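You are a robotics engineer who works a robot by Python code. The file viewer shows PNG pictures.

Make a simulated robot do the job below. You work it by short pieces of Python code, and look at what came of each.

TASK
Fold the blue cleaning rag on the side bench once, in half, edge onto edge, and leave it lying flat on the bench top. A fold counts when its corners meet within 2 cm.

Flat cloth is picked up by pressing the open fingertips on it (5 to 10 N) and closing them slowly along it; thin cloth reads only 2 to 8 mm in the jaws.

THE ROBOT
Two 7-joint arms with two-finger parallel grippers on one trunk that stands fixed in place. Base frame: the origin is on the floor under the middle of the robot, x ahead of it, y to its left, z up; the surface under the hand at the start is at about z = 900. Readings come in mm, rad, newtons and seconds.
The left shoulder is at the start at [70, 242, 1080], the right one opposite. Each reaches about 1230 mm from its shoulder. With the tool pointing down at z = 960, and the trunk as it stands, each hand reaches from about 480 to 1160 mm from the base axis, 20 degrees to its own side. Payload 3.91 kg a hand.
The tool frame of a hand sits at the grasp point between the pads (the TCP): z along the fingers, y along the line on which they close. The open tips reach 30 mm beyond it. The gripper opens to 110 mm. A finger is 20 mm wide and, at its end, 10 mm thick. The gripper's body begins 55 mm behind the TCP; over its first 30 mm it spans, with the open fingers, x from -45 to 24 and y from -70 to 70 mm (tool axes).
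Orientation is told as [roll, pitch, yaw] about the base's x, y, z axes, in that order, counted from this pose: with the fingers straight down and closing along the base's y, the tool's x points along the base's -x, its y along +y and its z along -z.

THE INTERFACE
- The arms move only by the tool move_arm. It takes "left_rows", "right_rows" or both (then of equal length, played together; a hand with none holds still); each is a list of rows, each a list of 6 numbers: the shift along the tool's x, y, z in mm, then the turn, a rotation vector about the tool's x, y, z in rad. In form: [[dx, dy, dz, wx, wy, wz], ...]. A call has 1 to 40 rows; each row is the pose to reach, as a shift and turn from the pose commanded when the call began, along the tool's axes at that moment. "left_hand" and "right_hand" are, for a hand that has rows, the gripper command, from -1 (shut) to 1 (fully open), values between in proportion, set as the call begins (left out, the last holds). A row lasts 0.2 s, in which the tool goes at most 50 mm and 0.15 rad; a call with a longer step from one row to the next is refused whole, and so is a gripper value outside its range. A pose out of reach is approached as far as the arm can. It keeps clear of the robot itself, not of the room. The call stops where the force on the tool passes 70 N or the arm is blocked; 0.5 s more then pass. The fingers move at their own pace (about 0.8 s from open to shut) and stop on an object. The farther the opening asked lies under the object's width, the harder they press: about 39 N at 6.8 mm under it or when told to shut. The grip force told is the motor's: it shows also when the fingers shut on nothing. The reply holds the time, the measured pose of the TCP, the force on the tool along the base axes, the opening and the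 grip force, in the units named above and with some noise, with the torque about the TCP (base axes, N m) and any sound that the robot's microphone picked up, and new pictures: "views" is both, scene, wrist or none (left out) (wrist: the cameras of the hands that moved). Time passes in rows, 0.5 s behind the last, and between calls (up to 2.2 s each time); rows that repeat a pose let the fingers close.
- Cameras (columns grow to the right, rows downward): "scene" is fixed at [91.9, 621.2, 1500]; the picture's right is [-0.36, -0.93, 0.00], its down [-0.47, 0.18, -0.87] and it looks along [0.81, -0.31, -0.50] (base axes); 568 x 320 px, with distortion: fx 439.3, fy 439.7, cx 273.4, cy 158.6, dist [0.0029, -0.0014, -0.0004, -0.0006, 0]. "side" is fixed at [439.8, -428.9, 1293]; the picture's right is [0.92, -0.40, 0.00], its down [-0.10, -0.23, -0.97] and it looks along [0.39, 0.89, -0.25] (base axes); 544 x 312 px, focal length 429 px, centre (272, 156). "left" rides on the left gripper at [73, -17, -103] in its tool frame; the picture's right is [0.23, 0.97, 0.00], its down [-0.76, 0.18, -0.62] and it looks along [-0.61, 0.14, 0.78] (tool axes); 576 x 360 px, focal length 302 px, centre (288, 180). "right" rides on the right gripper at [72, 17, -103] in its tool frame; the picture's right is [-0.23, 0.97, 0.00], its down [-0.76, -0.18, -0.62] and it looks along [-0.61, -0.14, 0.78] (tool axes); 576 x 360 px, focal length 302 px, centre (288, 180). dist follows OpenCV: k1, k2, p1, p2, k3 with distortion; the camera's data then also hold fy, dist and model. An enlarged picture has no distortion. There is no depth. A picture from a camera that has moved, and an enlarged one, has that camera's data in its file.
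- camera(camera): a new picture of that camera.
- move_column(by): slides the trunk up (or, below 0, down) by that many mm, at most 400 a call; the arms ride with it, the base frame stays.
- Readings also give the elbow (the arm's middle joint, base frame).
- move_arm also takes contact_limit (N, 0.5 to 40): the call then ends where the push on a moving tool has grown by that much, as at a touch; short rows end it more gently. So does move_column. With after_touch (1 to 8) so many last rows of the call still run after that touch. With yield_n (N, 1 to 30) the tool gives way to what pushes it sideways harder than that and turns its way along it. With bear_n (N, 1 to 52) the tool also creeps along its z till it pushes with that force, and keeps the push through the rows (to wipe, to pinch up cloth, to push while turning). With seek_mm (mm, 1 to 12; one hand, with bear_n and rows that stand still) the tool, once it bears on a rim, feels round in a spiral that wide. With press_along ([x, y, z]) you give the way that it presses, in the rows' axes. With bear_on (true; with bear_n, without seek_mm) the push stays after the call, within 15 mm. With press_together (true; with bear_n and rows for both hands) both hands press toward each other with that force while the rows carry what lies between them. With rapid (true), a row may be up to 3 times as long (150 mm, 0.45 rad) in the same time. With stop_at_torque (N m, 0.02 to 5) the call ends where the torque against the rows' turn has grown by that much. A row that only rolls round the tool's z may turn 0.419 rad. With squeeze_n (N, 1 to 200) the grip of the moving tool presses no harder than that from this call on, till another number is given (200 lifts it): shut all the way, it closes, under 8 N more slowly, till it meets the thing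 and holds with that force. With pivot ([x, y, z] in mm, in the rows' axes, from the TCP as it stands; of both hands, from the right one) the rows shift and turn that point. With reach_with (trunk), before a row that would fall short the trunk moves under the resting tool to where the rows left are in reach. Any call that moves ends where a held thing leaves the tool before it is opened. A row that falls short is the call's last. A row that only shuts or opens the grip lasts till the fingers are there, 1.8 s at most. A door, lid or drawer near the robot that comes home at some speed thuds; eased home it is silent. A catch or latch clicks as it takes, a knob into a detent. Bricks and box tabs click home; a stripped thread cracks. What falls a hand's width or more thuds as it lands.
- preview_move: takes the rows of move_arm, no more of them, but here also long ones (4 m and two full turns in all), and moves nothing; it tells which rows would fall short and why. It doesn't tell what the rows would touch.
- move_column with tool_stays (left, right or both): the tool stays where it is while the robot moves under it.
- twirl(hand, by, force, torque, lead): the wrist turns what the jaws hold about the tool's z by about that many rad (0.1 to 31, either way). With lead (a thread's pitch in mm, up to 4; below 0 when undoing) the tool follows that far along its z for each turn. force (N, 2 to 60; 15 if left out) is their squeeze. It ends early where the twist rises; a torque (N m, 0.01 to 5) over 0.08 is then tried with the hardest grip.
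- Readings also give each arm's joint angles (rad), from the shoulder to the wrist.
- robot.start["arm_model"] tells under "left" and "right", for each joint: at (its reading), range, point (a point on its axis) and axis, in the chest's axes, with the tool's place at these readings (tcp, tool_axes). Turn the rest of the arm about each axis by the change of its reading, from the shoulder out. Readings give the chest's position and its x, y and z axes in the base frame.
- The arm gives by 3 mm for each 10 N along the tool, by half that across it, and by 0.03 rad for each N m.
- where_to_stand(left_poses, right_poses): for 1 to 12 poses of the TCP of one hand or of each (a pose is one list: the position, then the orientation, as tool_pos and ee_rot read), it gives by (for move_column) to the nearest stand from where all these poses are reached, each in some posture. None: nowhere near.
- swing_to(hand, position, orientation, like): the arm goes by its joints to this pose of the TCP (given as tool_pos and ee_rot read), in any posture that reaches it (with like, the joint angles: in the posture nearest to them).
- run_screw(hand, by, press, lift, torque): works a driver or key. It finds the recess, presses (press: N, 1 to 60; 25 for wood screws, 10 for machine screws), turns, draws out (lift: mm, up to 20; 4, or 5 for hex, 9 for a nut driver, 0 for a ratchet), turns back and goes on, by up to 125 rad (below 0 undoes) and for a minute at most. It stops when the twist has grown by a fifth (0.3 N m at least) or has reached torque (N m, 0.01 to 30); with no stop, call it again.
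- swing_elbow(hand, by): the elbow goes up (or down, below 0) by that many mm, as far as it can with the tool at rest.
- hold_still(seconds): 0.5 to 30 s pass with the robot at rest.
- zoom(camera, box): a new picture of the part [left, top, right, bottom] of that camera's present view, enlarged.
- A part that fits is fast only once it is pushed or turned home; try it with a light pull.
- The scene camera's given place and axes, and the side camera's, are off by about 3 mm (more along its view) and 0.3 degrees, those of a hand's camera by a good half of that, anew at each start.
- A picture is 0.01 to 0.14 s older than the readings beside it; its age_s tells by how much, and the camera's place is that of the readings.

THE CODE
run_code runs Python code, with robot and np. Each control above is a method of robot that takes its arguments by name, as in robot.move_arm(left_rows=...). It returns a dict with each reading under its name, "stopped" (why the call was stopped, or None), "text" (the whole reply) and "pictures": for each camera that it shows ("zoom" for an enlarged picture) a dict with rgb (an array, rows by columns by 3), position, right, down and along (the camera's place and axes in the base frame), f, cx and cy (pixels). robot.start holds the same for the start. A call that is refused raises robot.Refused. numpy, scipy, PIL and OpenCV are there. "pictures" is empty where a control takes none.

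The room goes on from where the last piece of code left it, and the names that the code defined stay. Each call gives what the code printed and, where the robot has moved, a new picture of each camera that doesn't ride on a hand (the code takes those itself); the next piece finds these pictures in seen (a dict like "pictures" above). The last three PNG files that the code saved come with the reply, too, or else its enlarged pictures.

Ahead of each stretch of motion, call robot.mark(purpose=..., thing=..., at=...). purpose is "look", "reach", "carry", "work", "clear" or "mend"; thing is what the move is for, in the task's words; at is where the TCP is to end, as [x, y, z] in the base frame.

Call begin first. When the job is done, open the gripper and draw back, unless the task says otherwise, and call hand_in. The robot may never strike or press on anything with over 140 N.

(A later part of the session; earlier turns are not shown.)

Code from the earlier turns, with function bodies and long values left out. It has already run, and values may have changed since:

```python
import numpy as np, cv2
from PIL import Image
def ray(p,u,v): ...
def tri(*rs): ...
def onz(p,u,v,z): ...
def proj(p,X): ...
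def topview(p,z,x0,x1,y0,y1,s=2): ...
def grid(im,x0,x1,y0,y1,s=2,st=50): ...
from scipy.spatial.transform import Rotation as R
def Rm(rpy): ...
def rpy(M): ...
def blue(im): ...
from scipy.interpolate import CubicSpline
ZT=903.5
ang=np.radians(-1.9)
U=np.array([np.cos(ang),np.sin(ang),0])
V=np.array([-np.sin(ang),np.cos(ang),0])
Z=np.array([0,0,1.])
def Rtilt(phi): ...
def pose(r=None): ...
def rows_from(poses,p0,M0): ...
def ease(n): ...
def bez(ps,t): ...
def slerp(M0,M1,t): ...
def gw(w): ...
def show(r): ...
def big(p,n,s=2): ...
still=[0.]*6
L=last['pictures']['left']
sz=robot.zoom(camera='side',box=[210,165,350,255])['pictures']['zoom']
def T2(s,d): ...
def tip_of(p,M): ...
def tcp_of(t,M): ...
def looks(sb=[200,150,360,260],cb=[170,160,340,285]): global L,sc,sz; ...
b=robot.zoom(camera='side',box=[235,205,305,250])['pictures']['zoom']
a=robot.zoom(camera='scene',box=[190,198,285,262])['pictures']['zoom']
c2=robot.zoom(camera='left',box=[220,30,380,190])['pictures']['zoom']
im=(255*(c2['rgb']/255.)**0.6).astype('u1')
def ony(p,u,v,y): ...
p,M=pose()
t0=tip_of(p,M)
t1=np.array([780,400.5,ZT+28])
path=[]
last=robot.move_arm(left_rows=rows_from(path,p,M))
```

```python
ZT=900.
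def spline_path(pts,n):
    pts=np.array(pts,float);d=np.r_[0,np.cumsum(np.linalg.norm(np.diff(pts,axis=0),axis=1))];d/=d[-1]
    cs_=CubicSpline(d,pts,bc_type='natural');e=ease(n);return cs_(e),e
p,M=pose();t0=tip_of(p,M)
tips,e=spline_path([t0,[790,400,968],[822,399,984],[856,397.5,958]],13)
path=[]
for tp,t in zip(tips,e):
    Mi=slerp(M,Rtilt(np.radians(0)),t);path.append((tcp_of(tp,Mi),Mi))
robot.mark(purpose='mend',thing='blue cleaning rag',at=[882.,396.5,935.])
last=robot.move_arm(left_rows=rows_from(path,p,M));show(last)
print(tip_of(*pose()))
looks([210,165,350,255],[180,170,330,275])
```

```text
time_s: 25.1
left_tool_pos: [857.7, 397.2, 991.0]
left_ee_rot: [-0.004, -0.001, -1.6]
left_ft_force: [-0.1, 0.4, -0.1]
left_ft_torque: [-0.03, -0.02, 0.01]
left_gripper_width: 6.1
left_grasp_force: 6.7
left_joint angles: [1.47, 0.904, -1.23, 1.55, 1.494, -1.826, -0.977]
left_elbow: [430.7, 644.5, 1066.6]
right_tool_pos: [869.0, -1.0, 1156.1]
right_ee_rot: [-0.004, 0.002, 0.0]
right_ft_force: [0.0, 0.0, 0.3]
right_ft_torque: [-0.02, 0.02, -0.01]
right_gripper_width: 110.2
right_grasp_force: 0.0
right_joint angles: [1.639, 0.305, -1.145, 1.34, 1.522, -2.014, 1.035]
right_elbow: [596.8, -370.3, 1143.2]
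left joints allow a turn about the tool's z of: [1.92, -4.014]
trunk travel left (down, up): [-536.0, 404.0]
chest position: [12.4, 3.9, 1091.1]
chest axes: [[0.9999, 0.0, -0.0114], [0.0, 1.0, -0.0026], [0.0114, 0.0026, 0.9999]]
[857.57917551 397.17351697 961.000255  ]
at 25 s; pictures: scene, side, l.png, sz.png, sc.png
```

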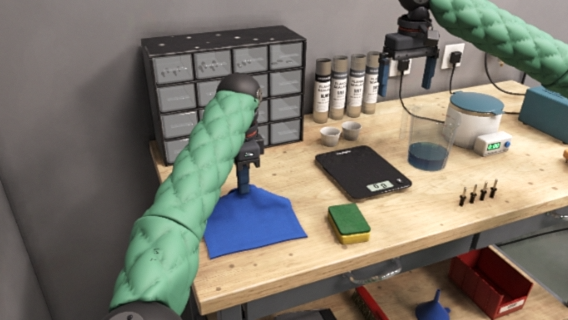

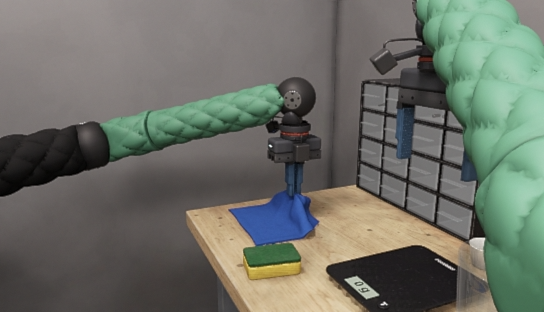

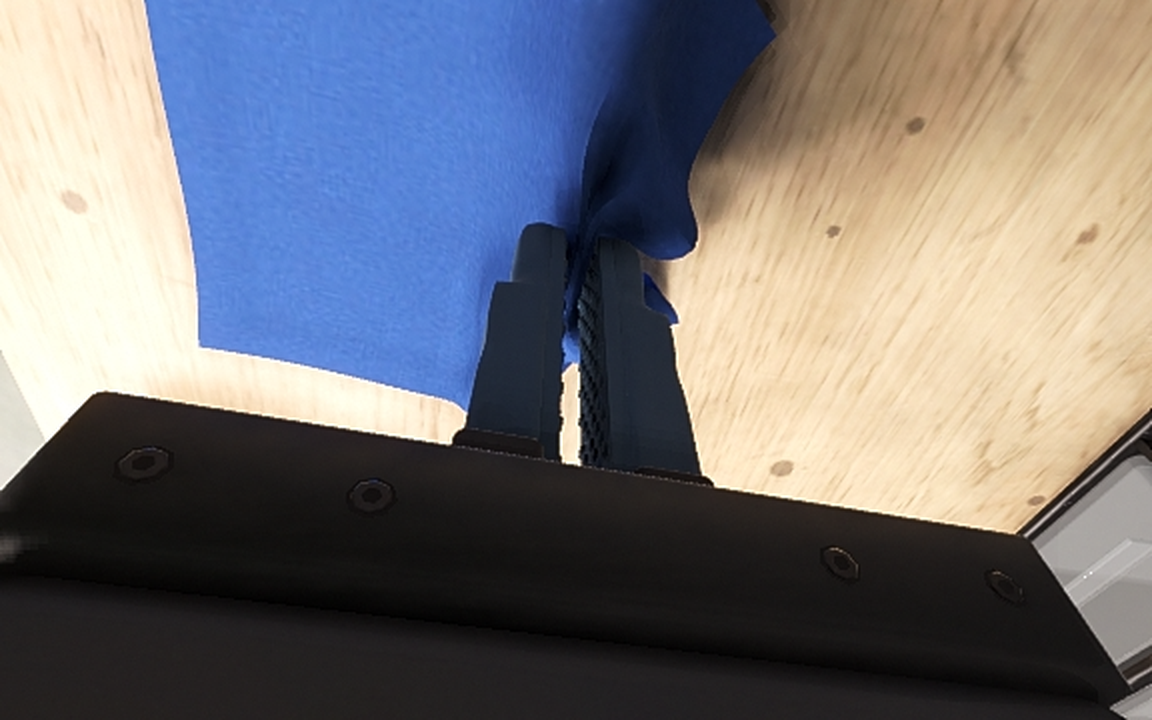

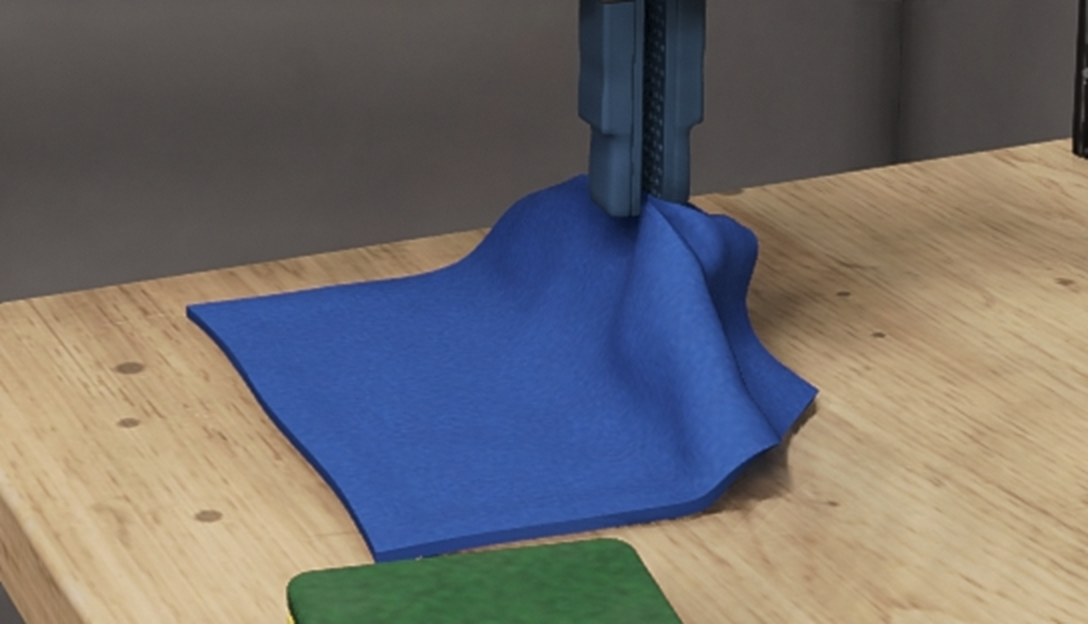

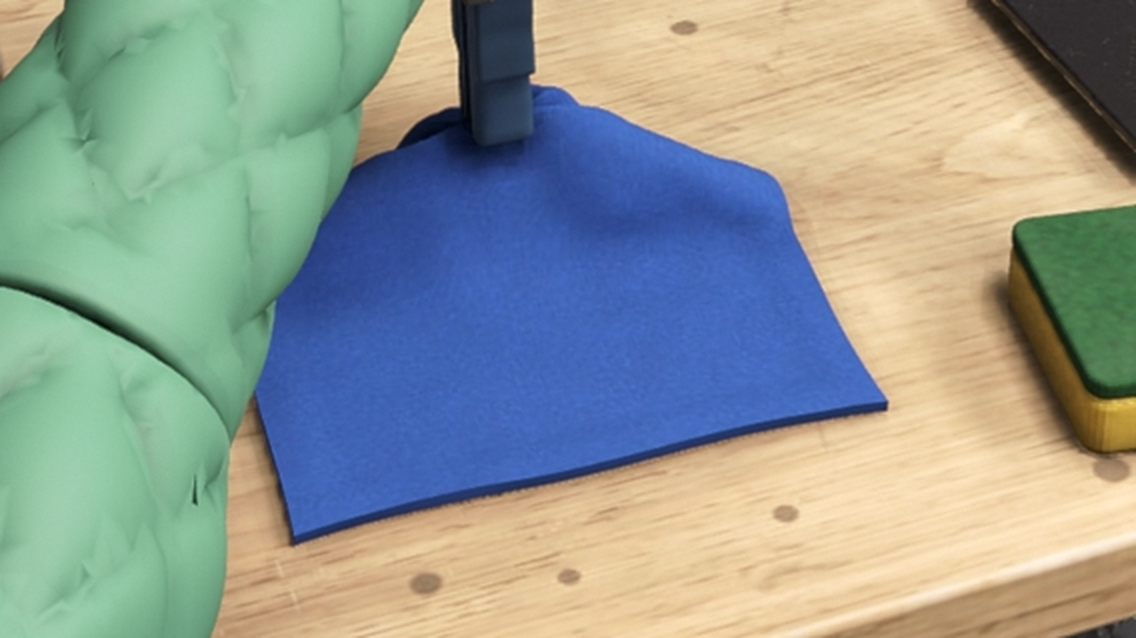

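```python
p,M=pose();t0=tip_of(p,M)
tips,e=spline_path([t0,[876,396.7,932],[884,396.5,908]],7)
path=[(tcp_of(tp,M),M) for tp in tips]
last=robot.move_arm(left_rows=rows_from(path,p,M));print(last['left_tool_pos'],last['left_ft_force'])
s_before=robot.zoom(camera='side',box=[210,165,350,255])['pictures']['zoom']
last=robot.move_arm(left_rows=[still]*2,left_hand=gw(54));show(last)
looks([210,165,350,255],[180,170,330,275])
Image.fromarray(np.vstack([s_before['rgb'],sz['rgb']])).resize((1088,1248),Image.LANCZOS).save('sz.png')
```

```text
[881.6, 396.2, 937.5] [-0.3, -0.6, 3.0]
time_s: 28.0
left_tool_pos: [882.1, 397.1, 936.1]
left_ee_rot: [-0.004, -0.001, -1.6]
left_ft_force: [0.4, 0.3, -0.3]
left_mean force: [0.1, -0.32, 1.24]
left_ft_torque: [0.01, -0.01, 0.0]
left_gripper_width: 53.5
left_grasp_force: 0.1
left_joint angles: [1.426, 0.878, -1.262, 1.491, 1.456, -1.754, -1.016]
left_elbow: [439.9, 637.2, 1047.0]
right_tool_pos: [869.0, -1.1, 1156.2]
right_ee_rot: [-0.004, 0.002, 0.0]
right_ft_force: [-0.3, 0.6, -0.7]
right_mean force: [-0.22, 0.17, -0.21]
right_ft_torque: [-0.03, -0.05, 0.02]
right_gripper_width: 110.2
right_grasp_force: 0.1
right_joint angles: [1.637, 0.305, -1.147, 1.34, 1.522, -2.014, 1.035]
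right_elbow: [596.8, -370.3, 1143.2]
left joints allow a turn about the tool's z of: [1.92, -4.014]
trunk travel left (down, up): [-536.0, 404.0]
chest position: [12.2, 2.6, 1090.5]
chest axes: [[0.9999, 0.0, -0.0114], [0.0, 1.0, -0.0026], [0.0114, 0.0026, 0.9999]]
at 28 s; pictures: scene, side, l.png, sc.png, sz.png
```

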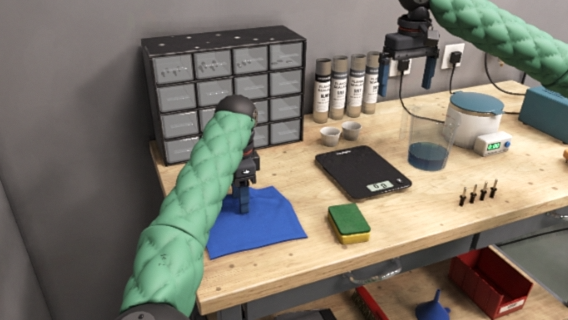

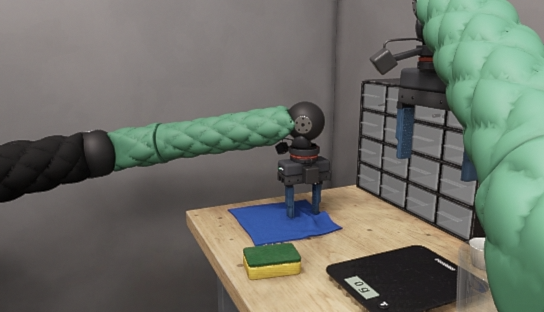

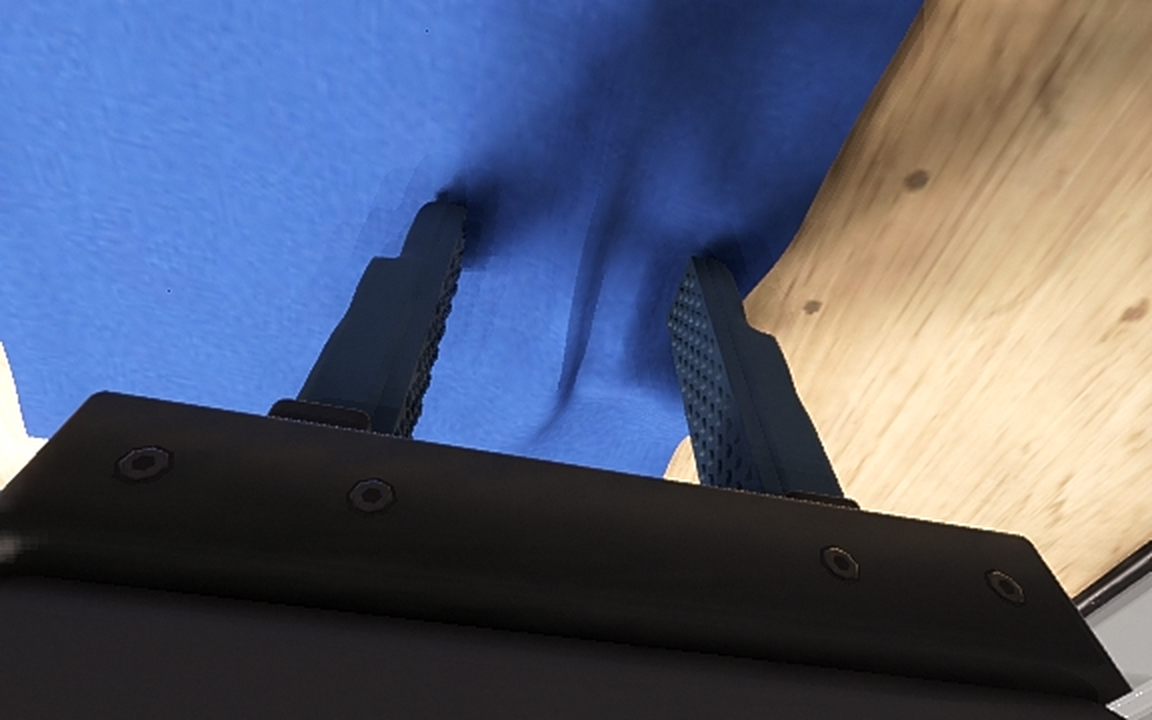

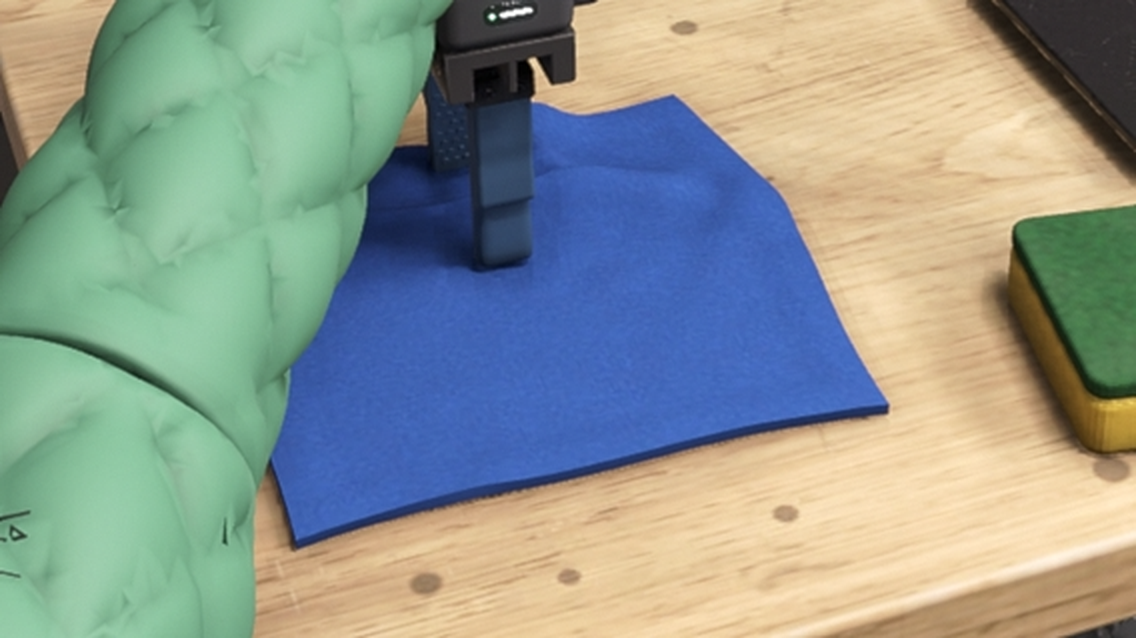

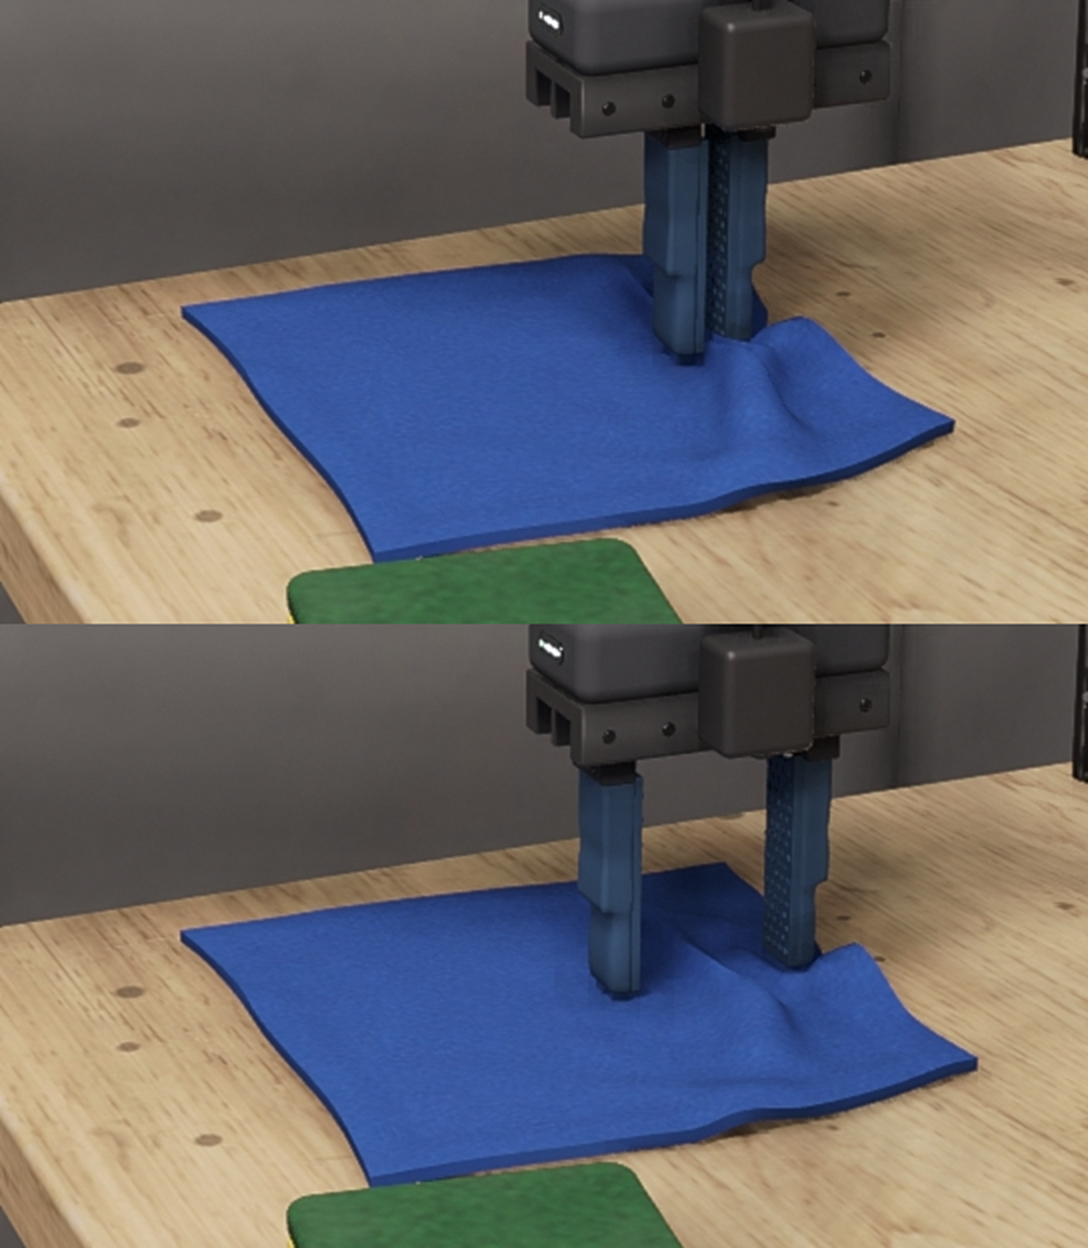

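```python
Bc=T2((674,96),(977,435));Cc=T2((888,405),(372,555));Dc=T2((294,541),(181,312))
print('B',Bc,'C',Cc,'D',Dc,'A side',onz(sz,723/2,239/2,908.7),'B side',onz(sz,977/2,435/2,908.7),'D side',onz(sz,181/2,312/2,908.2))
for q in [(925,0),(860,140),(795,240)]: print(onz(L,q[0]/2,q[1]/2,904).round(1))
def poses(r=None):
    r=r or last
    return {h:(np.array(r[h+'_tool_pos'],float),Rm(r[h+'_ee_rot'])) for h in ('left','right')}
RD={'left':Rm([0,0,-np.pi/2+ang]),'right':Rm([0,0,np.pi/2+ang])}
def RT(h,deg): return R.from_rotvec(-V*np.radians(deg)).as_matrix()@RD[h]
ps=poses()
tl=np.array([905,474,904.]);tr=np.array([898,320,904.])
def seq(h,t):
    return [(tcp_of(t+Z*30,RD[h]),RD[h]),(tcp_of(t,RD[h]),RD[h]),(tcp_of(t-U*60+Z*65,RT(h,25)),RT(h,25)),(tcp_of(t-U*120+Z*25,RT(h,52)),RT(h,52)),(tcp_of(t-U*200+Z*110,RT(h,45)),RT(h,45))]
print(robot.preview_move(left_rows=rows_from(seq('left',tl),*ps['left']),right_rows=rows_from(seq('right',tr),*ps['right']))['text'])
```

```text
B [925.8 299.7 908.3] C [722.7 300.4 907.8] D [731.6 504.2 907.1] A side [938.78344909 490.70293914 908.7       ] B side [928.24707781 301.80616611 908.7       ] D side [731.86067787 503.07510843 908.2       ]
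[936.2 464.4 904. ]
[936.9 436.9 904. ]
[932.9 411.  904. ]
every row is in reach
at 28 s; pictures: scene, side
```

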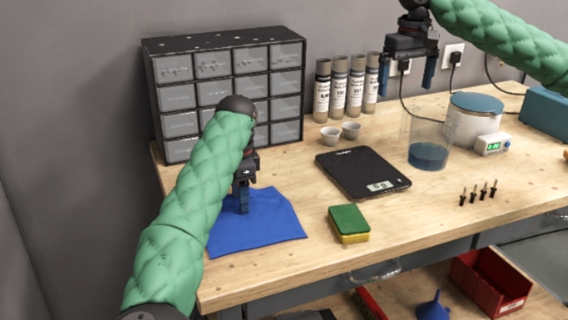

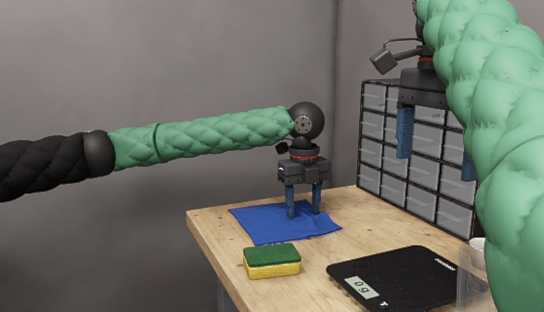

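```python
W=52
tl=np.array([903.5,472,904.]);tr=np.array([893.5,320,904.])
ps=poses()
pl,Ml=ps['left'];pr,Mr=ps['right']
hl=tcp_of(tl+Z*22,RD['left']);hr=tcp_of(tr+Z*24,RD['right'])
n=18
PL=[(bez([pl,pl+Z*45,hl+Z*20,hl],t),slerp(Ml,RD['left'],t)) for t in np.r_[ease(12),np.ones(n-12)]]
PR=[(bez([pr,pr+[5,150,-10],hr+[0,-25,100],hr],t),slerp(Mr,RD['right'],t)) for t in ease(n)]
lr,rr=rows_from(PL,pl,Ml),rows_from(PR,pr,Mr)
pv=robot.preview_move(left_rows=lr,right_rows=rr)['text'];print(pv)
if 'every row is in reach' in pv:
    robot.mark(purpose='reach',thing='blue cleaning rag',at=[float(v) for v in tcp_of(tr,RD['right'])])
    last=robot.move_arm(left_rows=lr,right_rows=rr,right_hand=gw(54),views='wrist');show(last)
    L=last['pictures']['left'];Rr=last['pictures']['right'];big(L,'l');big(Rr,'r')
    sz=robot.zoom(camera='side',box=[210,165,360,255])['pictures']['zoom'];big(sz,'sz')
```

```text
every row is in reach
time_s: 32.8
left_tool_pos: [904.5, 470.8, 956.5]
left_ee_rot: [-0.004, -0.001, -1.6]
left_ft_force: [-0.3, -0.4, 0.2]
left_ft_torque: [-0.01, -0.04, 0.0]
left_gripper_width: 53.5
left_grasp_force: 0.1
left_joint angles: [1.447, 0.895, -1.25, 1.365, 1.44, -1.77, -1.157]
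left_elbow: [434.2, 639.5, 1065.4]
right_tool_pos: [893.2, 319.2, 959.9]
right_ee_rot: [0.001, -0.001, 1.538]
right_ft_force: [0.7, -0.2, -0.6]
right_ft_torque: [0.02, 0.0, -0.05]
right_gripper_width: 53.5
right_grasp_force: 0.1
right_joint angles: [1.607, -0.209, -1.478, 0.817, 1.534, -1.648, -0.511]
right_elbow: [588.0, -90.4, 1119.7]
left joints allow a turn about the tool's z of: [1.745, -4.189]
right joints allow a turn about the tool's z of: [3.491, -2.443]
trunk travel left (down, up): [-536.0, 404.0]
chest position: [11.6, 5.5, 1095.9]
chest axes: [[0.9999, 0.0, -0.0115], [0.0, 1.0, -0.0053], [0.0115, 0.0053, 0.9999]]
at 33 s; pictures: scene, side, l.png, r.png, sz.png
```

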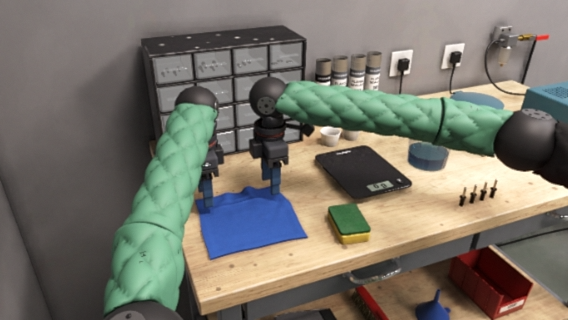

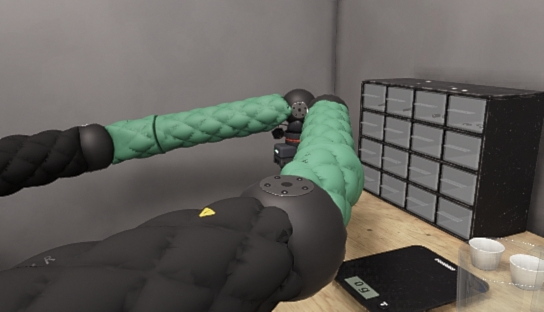

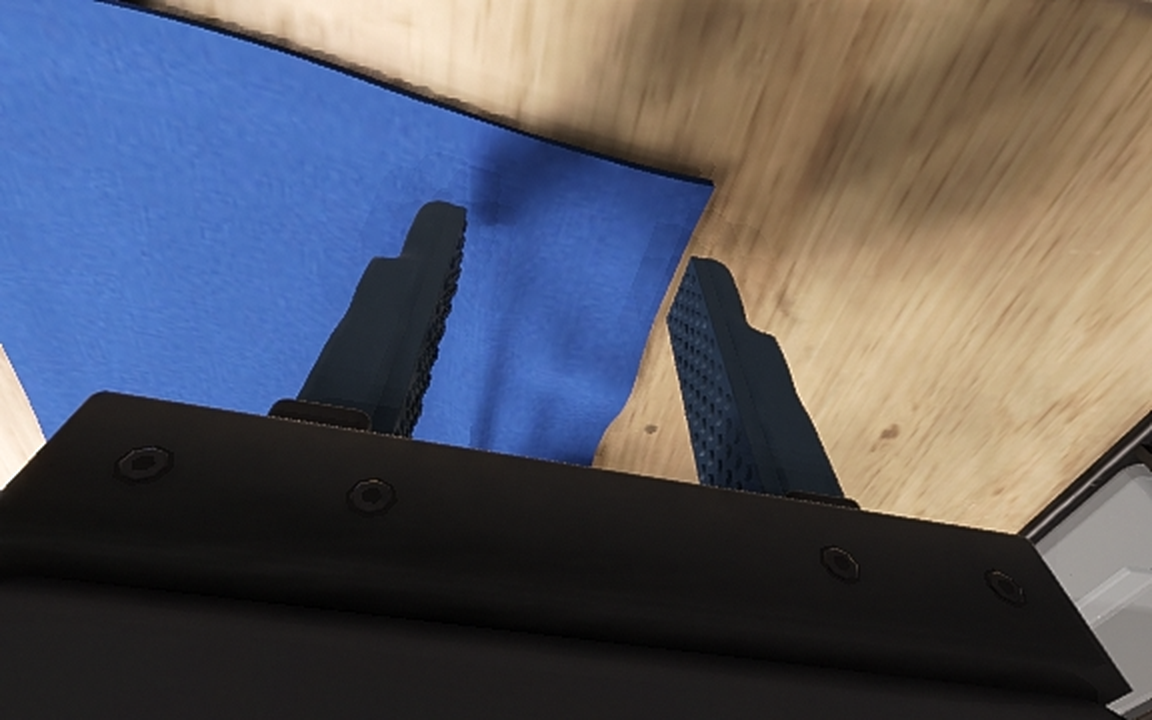

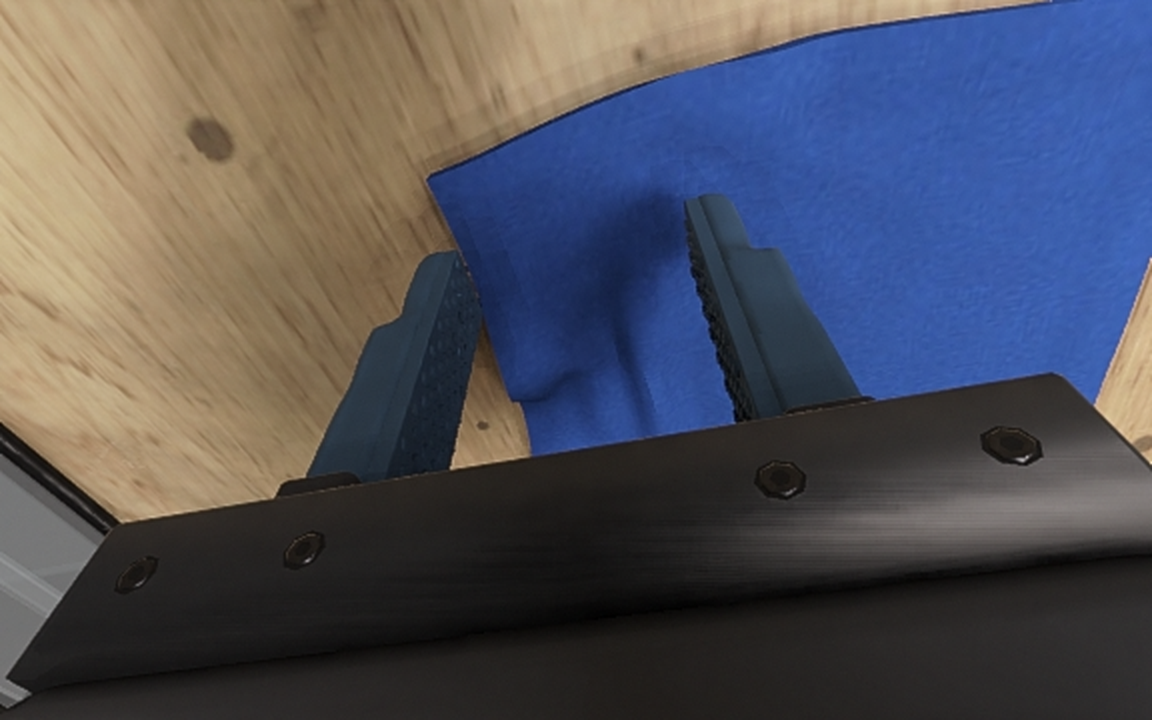

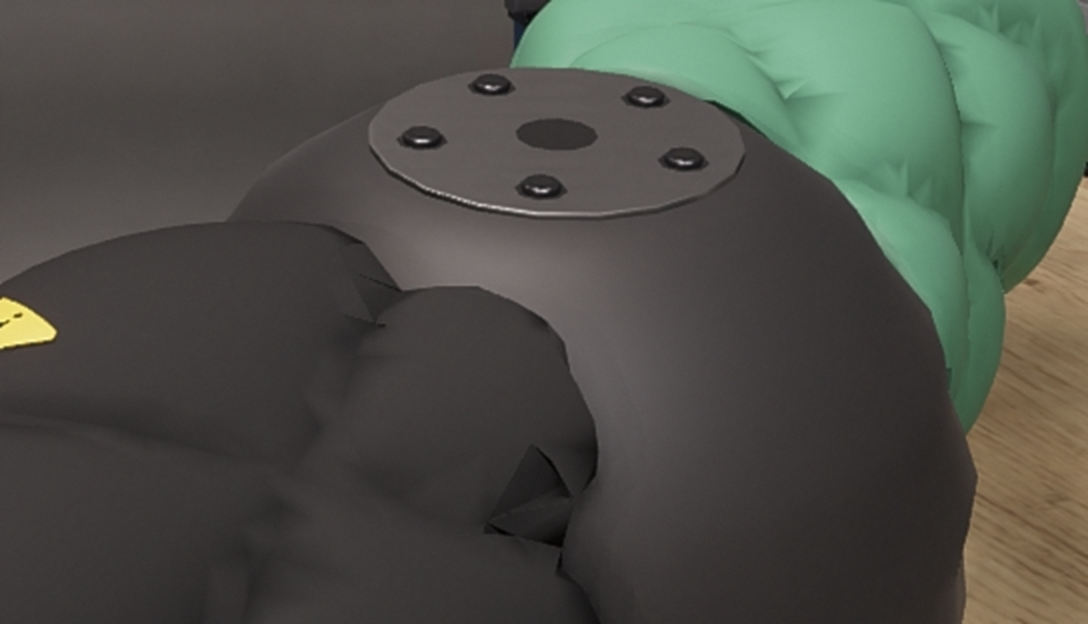

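```python
for q in [(712,186),(690,238),(665,300),(645,355),(622,408),(470,118),(300,58)]: print('L',q,onz(L,q[0]/2,q[1]/2,904).round(1))
for q in [(428,181),(455,235),(485,320),(510,398),(690,72),(830,33)]: print('R',q,onz(Rr,q[0]/2,q[1]/2,904).round(1))
ps=poses()
# where the fingertips' pad corners, seen in the pictures, come out at tip height
for h,pic,qs in (('left',L,[(466,208),(694,257)]),('right',Rr,[(458,252),(685,200)])):
    p,M=ps[h];tz=tip_of(p,M)[2]
    print(h,[ (M.T@(onz(pic,q[0]/2,q[1]/2,tz)-p)).round(1) for q in qs])
sc=robot.zoom(camera='scene',box=[180,170,330,275])['pictures']['zoom'];big(sc,'sc')
```

```text
L (712, 186) [937.4 486.5 904. ]
L (690, 238) [936.4 470.6 904. ]
L (665, 300) [935.5 449.2 904. ]
L (645, 355) [935.2 427.4 904. ]
L (622, 408) [933.7 403.  904. ]
L (470, 118) [872.3 491.1 904. ]
L (300, 58) [831.7 496.8 904. ]
R (428, 181) [928.  296.8 904. ]
R (455, 235) [927.  313.6 904. ]
R (485, 320) [929.1 343.7 904. ]
R (510, 398) [932.3 377.4 904. ]
R (690, 72) [855.7 288.1 904. ]
R (830, 33) [822.9 288.2 904. ]
left [array([  6.2, -28.7,  30.1]), array([ 6.3, 27.8, 29.9])]
right [array([ 11.5, -26.4,  30. ]), array([12.2, 29.1, 30. ])]
at 33 s; pictures: sc.png
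```

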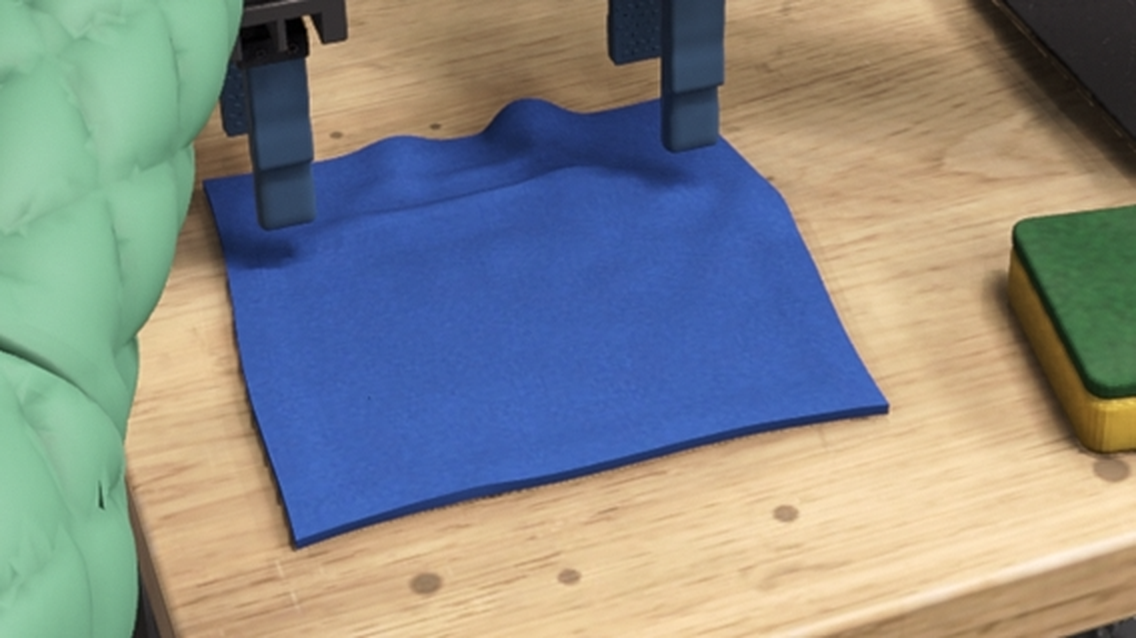

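```python
ps=poses()
tg={'left':np.array([903.5,470,936.]),'right':np.array([894.8,319,936.])}
rw={}
for h in tg:
    p,M=ps[h]
    rw[h]=rows_from([(p+(tg[h]-p)*t,slerp(M,RD[h],t)) for t in ease(5)],p,M)
last=robot.move_arm(left_rows=rw['left'],right_rows=rw['right'])
def brief(r):
    for h in ('left','right'):
        p,M=poses(r)[h]
        print(h,'tip',tip_of(p,M).round(1),'rot',r[h+'_ee_rot'],'F',r.get(h+'_mean force',r[h+'_ft_force']),'w',r[h+'_gripper_width'],r[h+'_grasp_force'],'elbow',r[h+'_elbow'])
    print('stopped',r['stopped'],'t',r['time_s'])
brief(last)
robot.mark(purpose='work',thing='blue cleaning rag',at=[894.8,319,933.5])
last=robot.move_arm(left_rows=[still]*3,right_rows=[still]*3,bear_n=7,views='wrist');brief(last)
L=last['pictures']['left'];Rr=last['pictures']['right']
Image.fromarray(np.hstack([L['rgb'],Rr['rgb']])).save('pre.png')
fz=[last.get(h+'_mean force',last[h+'_ft_force'])[2] for h in tg]
if min(fz)>3:
    last=robot.move_arm(left_rows=[still]*8,right_rows=[still]*8,bear_n=7,left_hand=-1,right_hand=-1,squeeze_n=7,views='wrist');brief(last)
    L=last['pictures']['left'];Rr=last['pictures']['right']
    Image.fromarray(np.vstack([L['rgb'],Rr['rgb']])).resize((1008,1260),Image.LANCZOS).save('lr.png')
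sc=robot.zoom(camera='scene',box=[180,170,330,275])['pictures']['zoom'];big(sc,'sc')
```

```text
left tip [905.  469.7 905.9] rot [0.005, 0.005, -1.609] F [-0.6, -0.9, 0.2] w 53.5 0.1 elbow [433.9, 645.0, 1056.4]
right tip [893.8 319.1 906.6] rot [0.001, -0.001, 1.538] F [0.2, -0.1, 0.0] w 53.5 0.0 elbow [591.1, -92.1, 1106.4]
stopped None t 34.3
left tip [905.1 468.7 903.2] rot [0.004, 0.005, -1.609] F [0.55, 0.07, 4.68] w 53.5 0.1 elbow [431.8, 644.1, 1052.5]
right tip [894.1 318.5 903.1] rot [0.001, -0.001, 1.538] F [0.1, 0.06, 3.46] w 53.5 0.1 elbow [592.4, -94.0, 1103.6]
stopped None t 35.4
left tip [905.5 468.9 903.1] rot [0.002, 0.002, -1.611] F [0.99, -0.54, 6.74] w 5.8 9.0 elbow [434.2, 642.4, 1056.1]
right tip [894.1 318.5 903.2] rot [-0.001, 0.0, 1.54] F [-0.23, 0.87, 7.02] w 9.9 5.2 elbow [590.3, -93.1, 1100.5]
stopped None t 40.4
at 40 s; pictures: scene, side, pre.png, lr.png, sc.png
```

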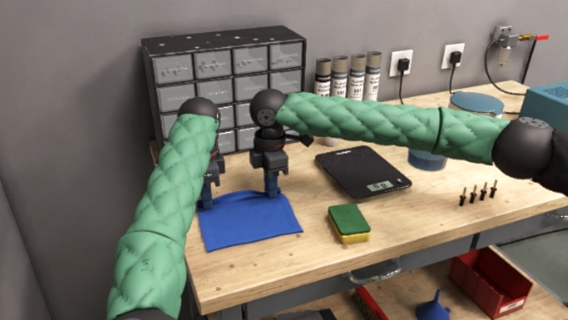

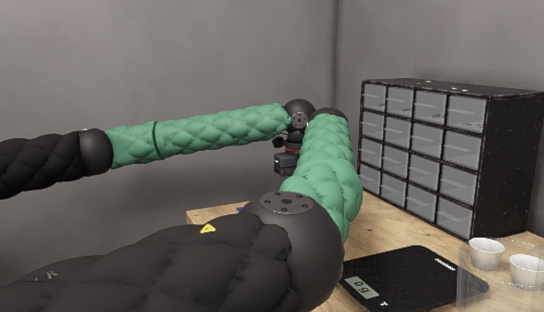

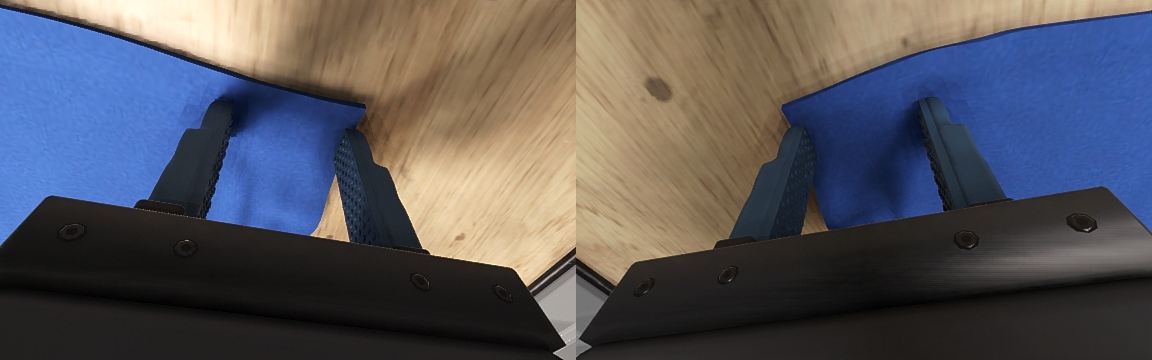

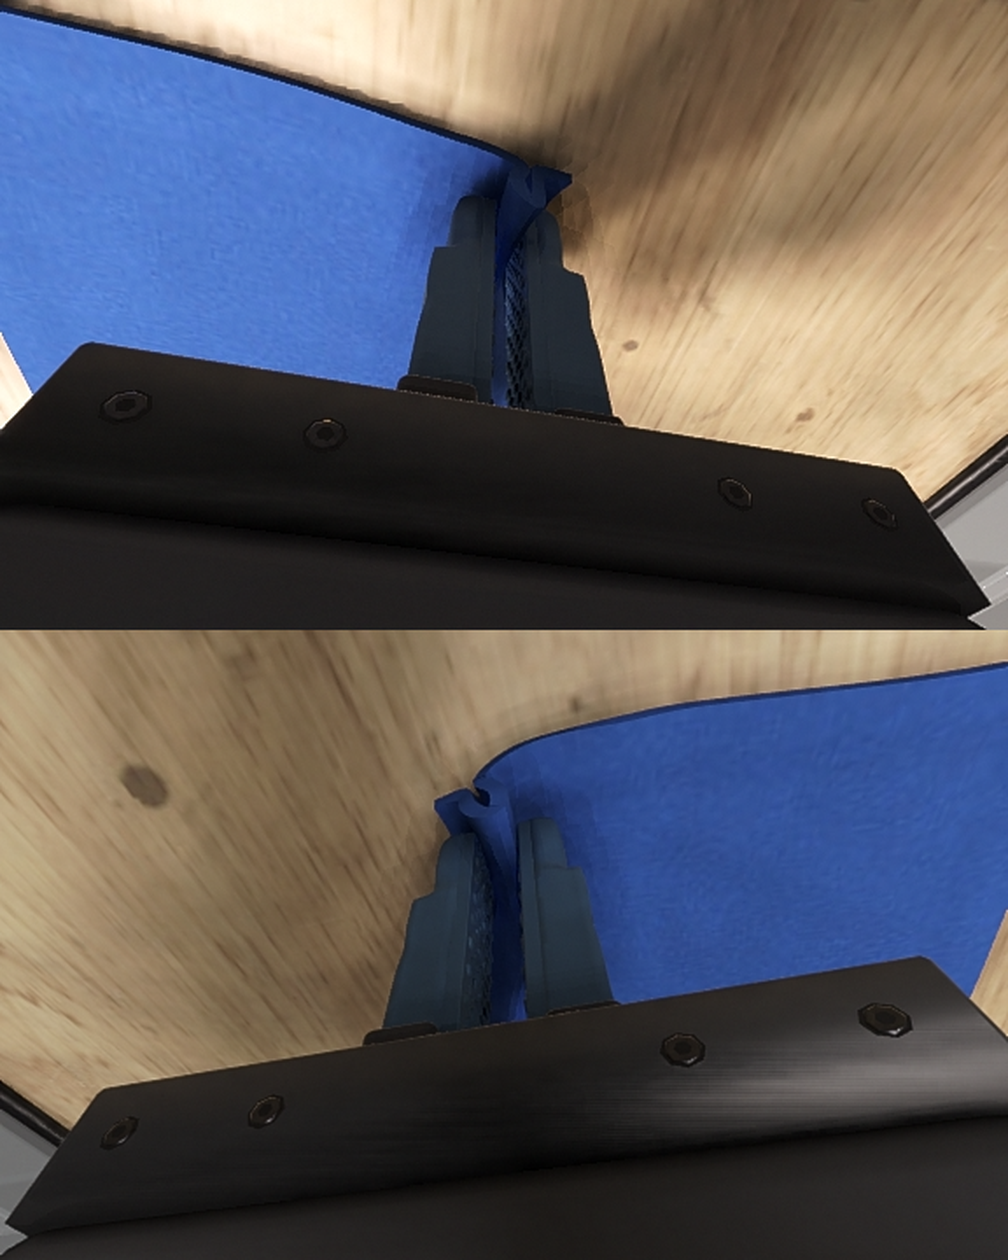

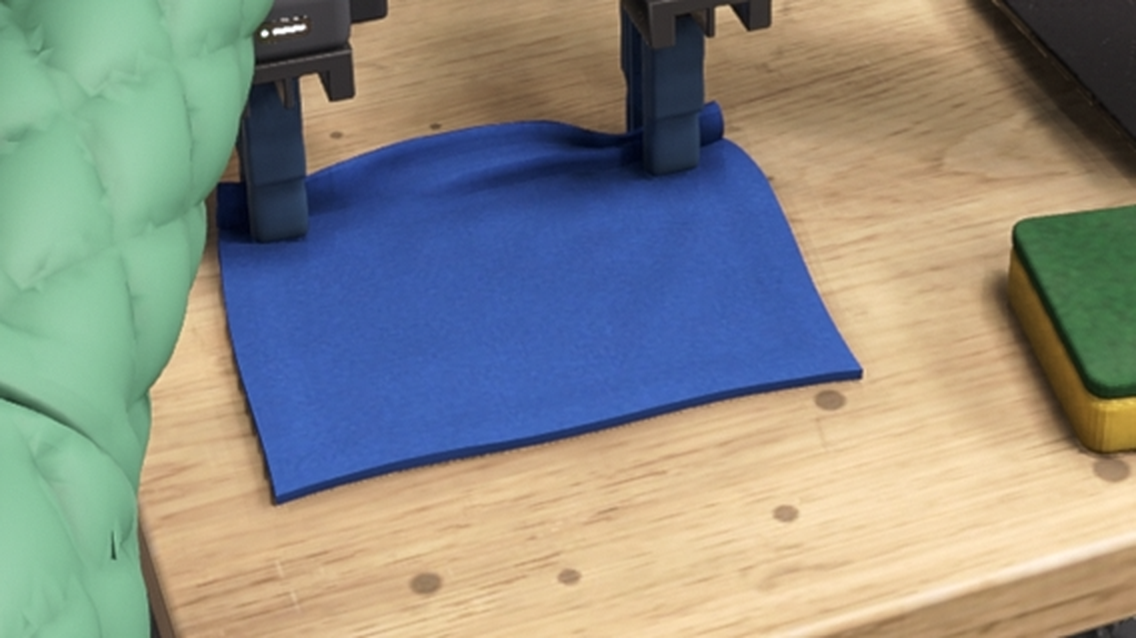

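```python
def gam(p,g=0.6): return (255*(p['rgb']/255.)**g).astype('u1')
a=robot.zoom(camera='left',box=[240,70,360,170])['pictures']['zoom']
b=robot.zoom(camera='right',box=[220,70,340,170])['pictures']['zoom']
Image.fromarray(np.vstack([gam(a),gam(b)])).resize((1008,1260),Image.LANCZOS).save('lr.png')
Dn=onz(sc,276/2,498/2,906.5);Cn=onz(sc,862/2,370/2,906.5)
print('D',Dn.round(1),'C',Cn.round(1))
print('check with earlier: D',onz(sc,294/2,541/2,906.5).round(1),'C',onz(sc,888/2,405/2,906.5).round(1))
Image.fromarray(grid(topview(sc,906.5,700,980,250,550,3),700,980,250,550,3)).save('top.png')
```

```text
D [752.7 504.7 906.5] C [742.6 300.5 906.5]
check with earlier: D [731.  504.1 906.5] C [722.5 300.  906.5]
at 40 s; pictures: lr.png, top.png
```

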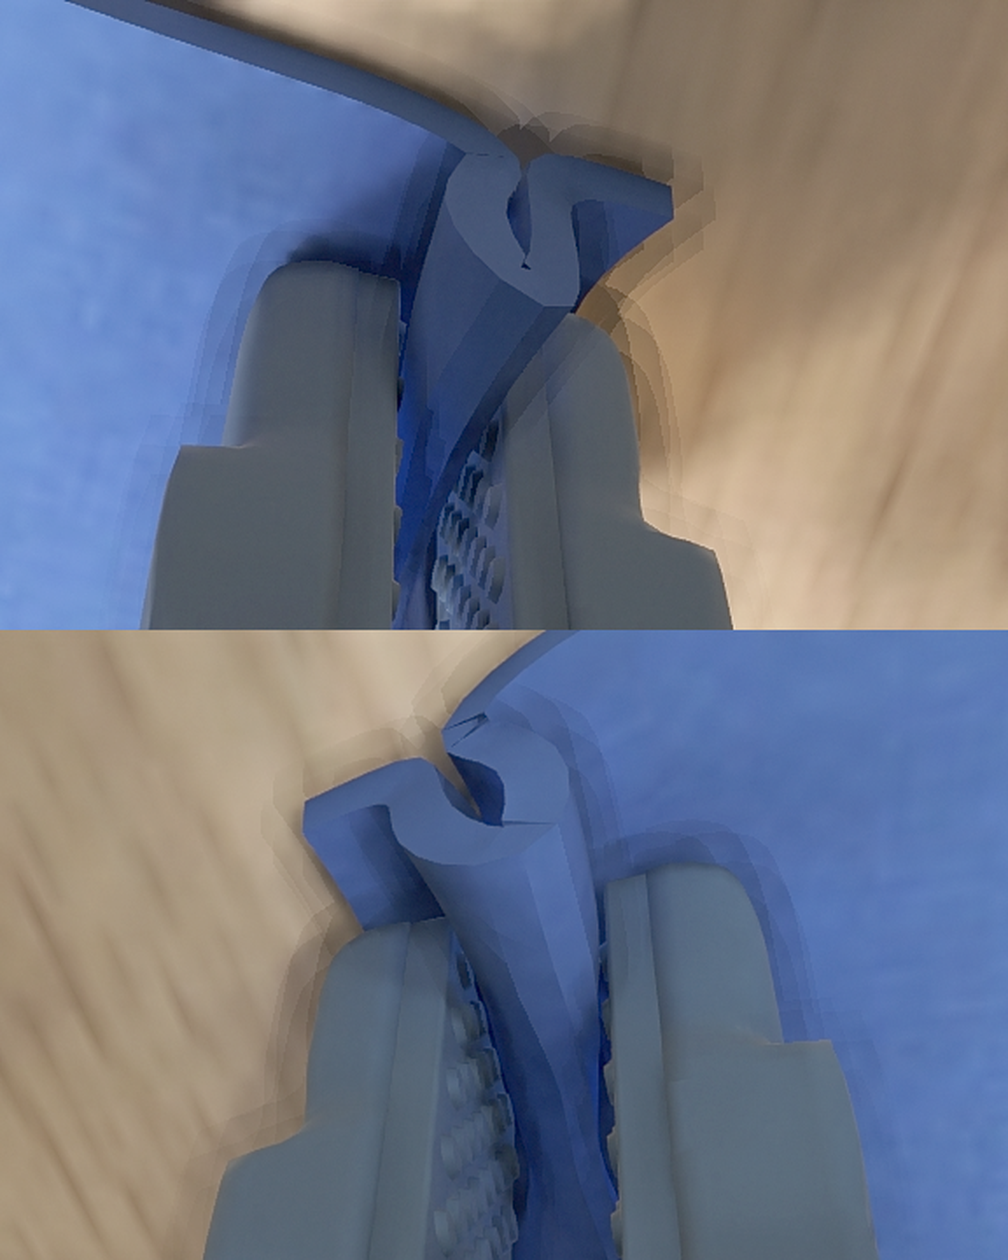

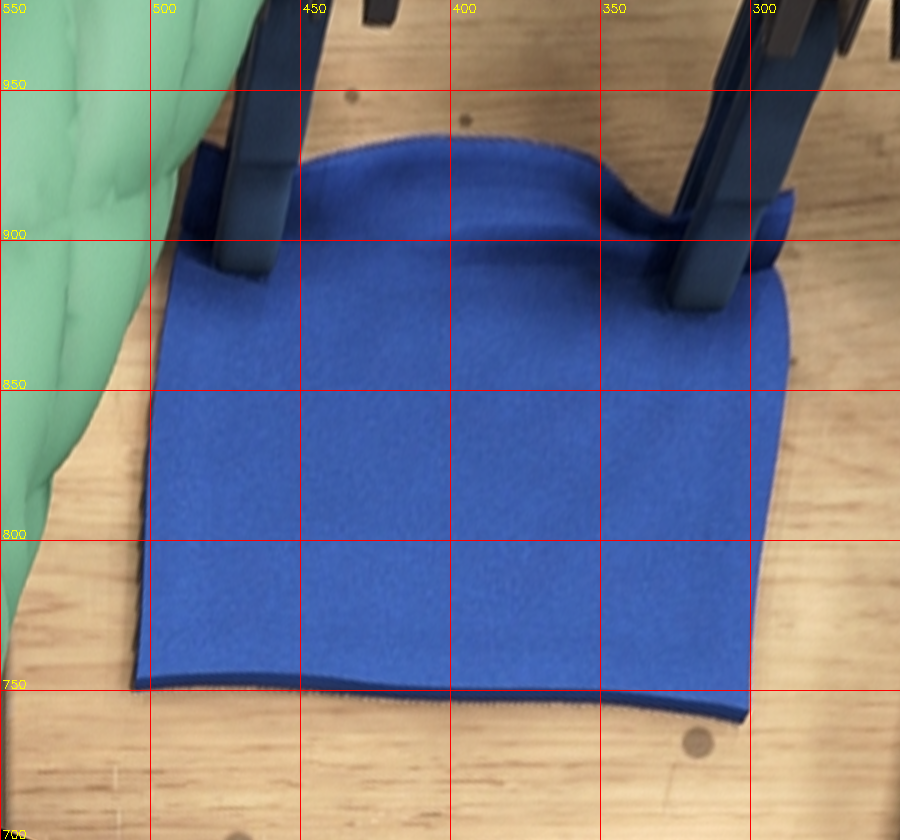

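```python
ps=poses()
end={'left':np.array([820,482.5,932.]),'right':np.array([813,318.5,932.])}
n=15;TILT=38
rw={};PP={}
for h in end:
    p,M=ps[h];t0=tip_of(p,M);e_=end[h]
    dx=e_[0]-t0[0]
    pts=[t0,t0+[0.10*dx,0,20],[t0[0]+0.35*dx,0,946],[t0[0]+0.68*dx,0,954],[t0[0]+0.92*dx,0,944],e_]
    pts=np.array(pts,float);pts[:,1]=0
    tips,e=spline_path(pts,n)
    sy=np.clip(e/0.6,0,1);sy=sy*sy*(3-2*sy)
    tips[:,1]=t0[1]+(e_[1]-t0[1])*sy
    path=[]
    for tp,t in zip(tips,e):
        Mi=slerp(M,RT(h,TILT),t);path.append((tcp_of(tp,Mi),Mi))
    PP[h]=path;rw[h]=rows_from(path,p,M)
pv=robot.preview_move(left_rows=rw['left'],right_rows=rw['right'])['text'];print(pv)
def looks2(cb=[180,170,330,275]):
    global L,Rr,sc
    L=robot.camera(camera='left')['pictures']['left'];Rr=robot.camera(camera='right')['pictures']['right']
    Image.fromarray(np.vstack([gam(L,0.8),gam(Rr,0.8)])).resize((1008,1260),Image.LANCZOS).save('lr.png')
    sc=robot.zoom(camera='scene',box=cb)['pictures']['zoom'];big(sc,'sc')
if 'every row is in reach' in pv:
    robot.mark(purpose='work',thing='blue cleaning rag',at=[float(v) for v in PP['left'][-1][0]])
    last=robot.move_arm(left_rows=rw['left'],right_rows=rw['right'],left_hand=-1,right_hand=-1,squeeze_n=12);brief(last)
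    looks2()
```

```text
every row is in reach
left tip [819.  481.9 930.1] rot [0.663, -0.003, -1.607] F [-0.1, -5.0, 0.7] w 5.2 9.8 elbow [256.2, 745.2, 1047.3]
right tip [812.  321.  928.7] rot [-0.667, -0.004, 1.537] F [0.8, 5.3, 0.6] w 6.8 10.5 elbow [602.4, -176.1, 1154.6]
stopped None t 43.8
at 44 s; pictures: scene, side, lr.png, sc.png
```

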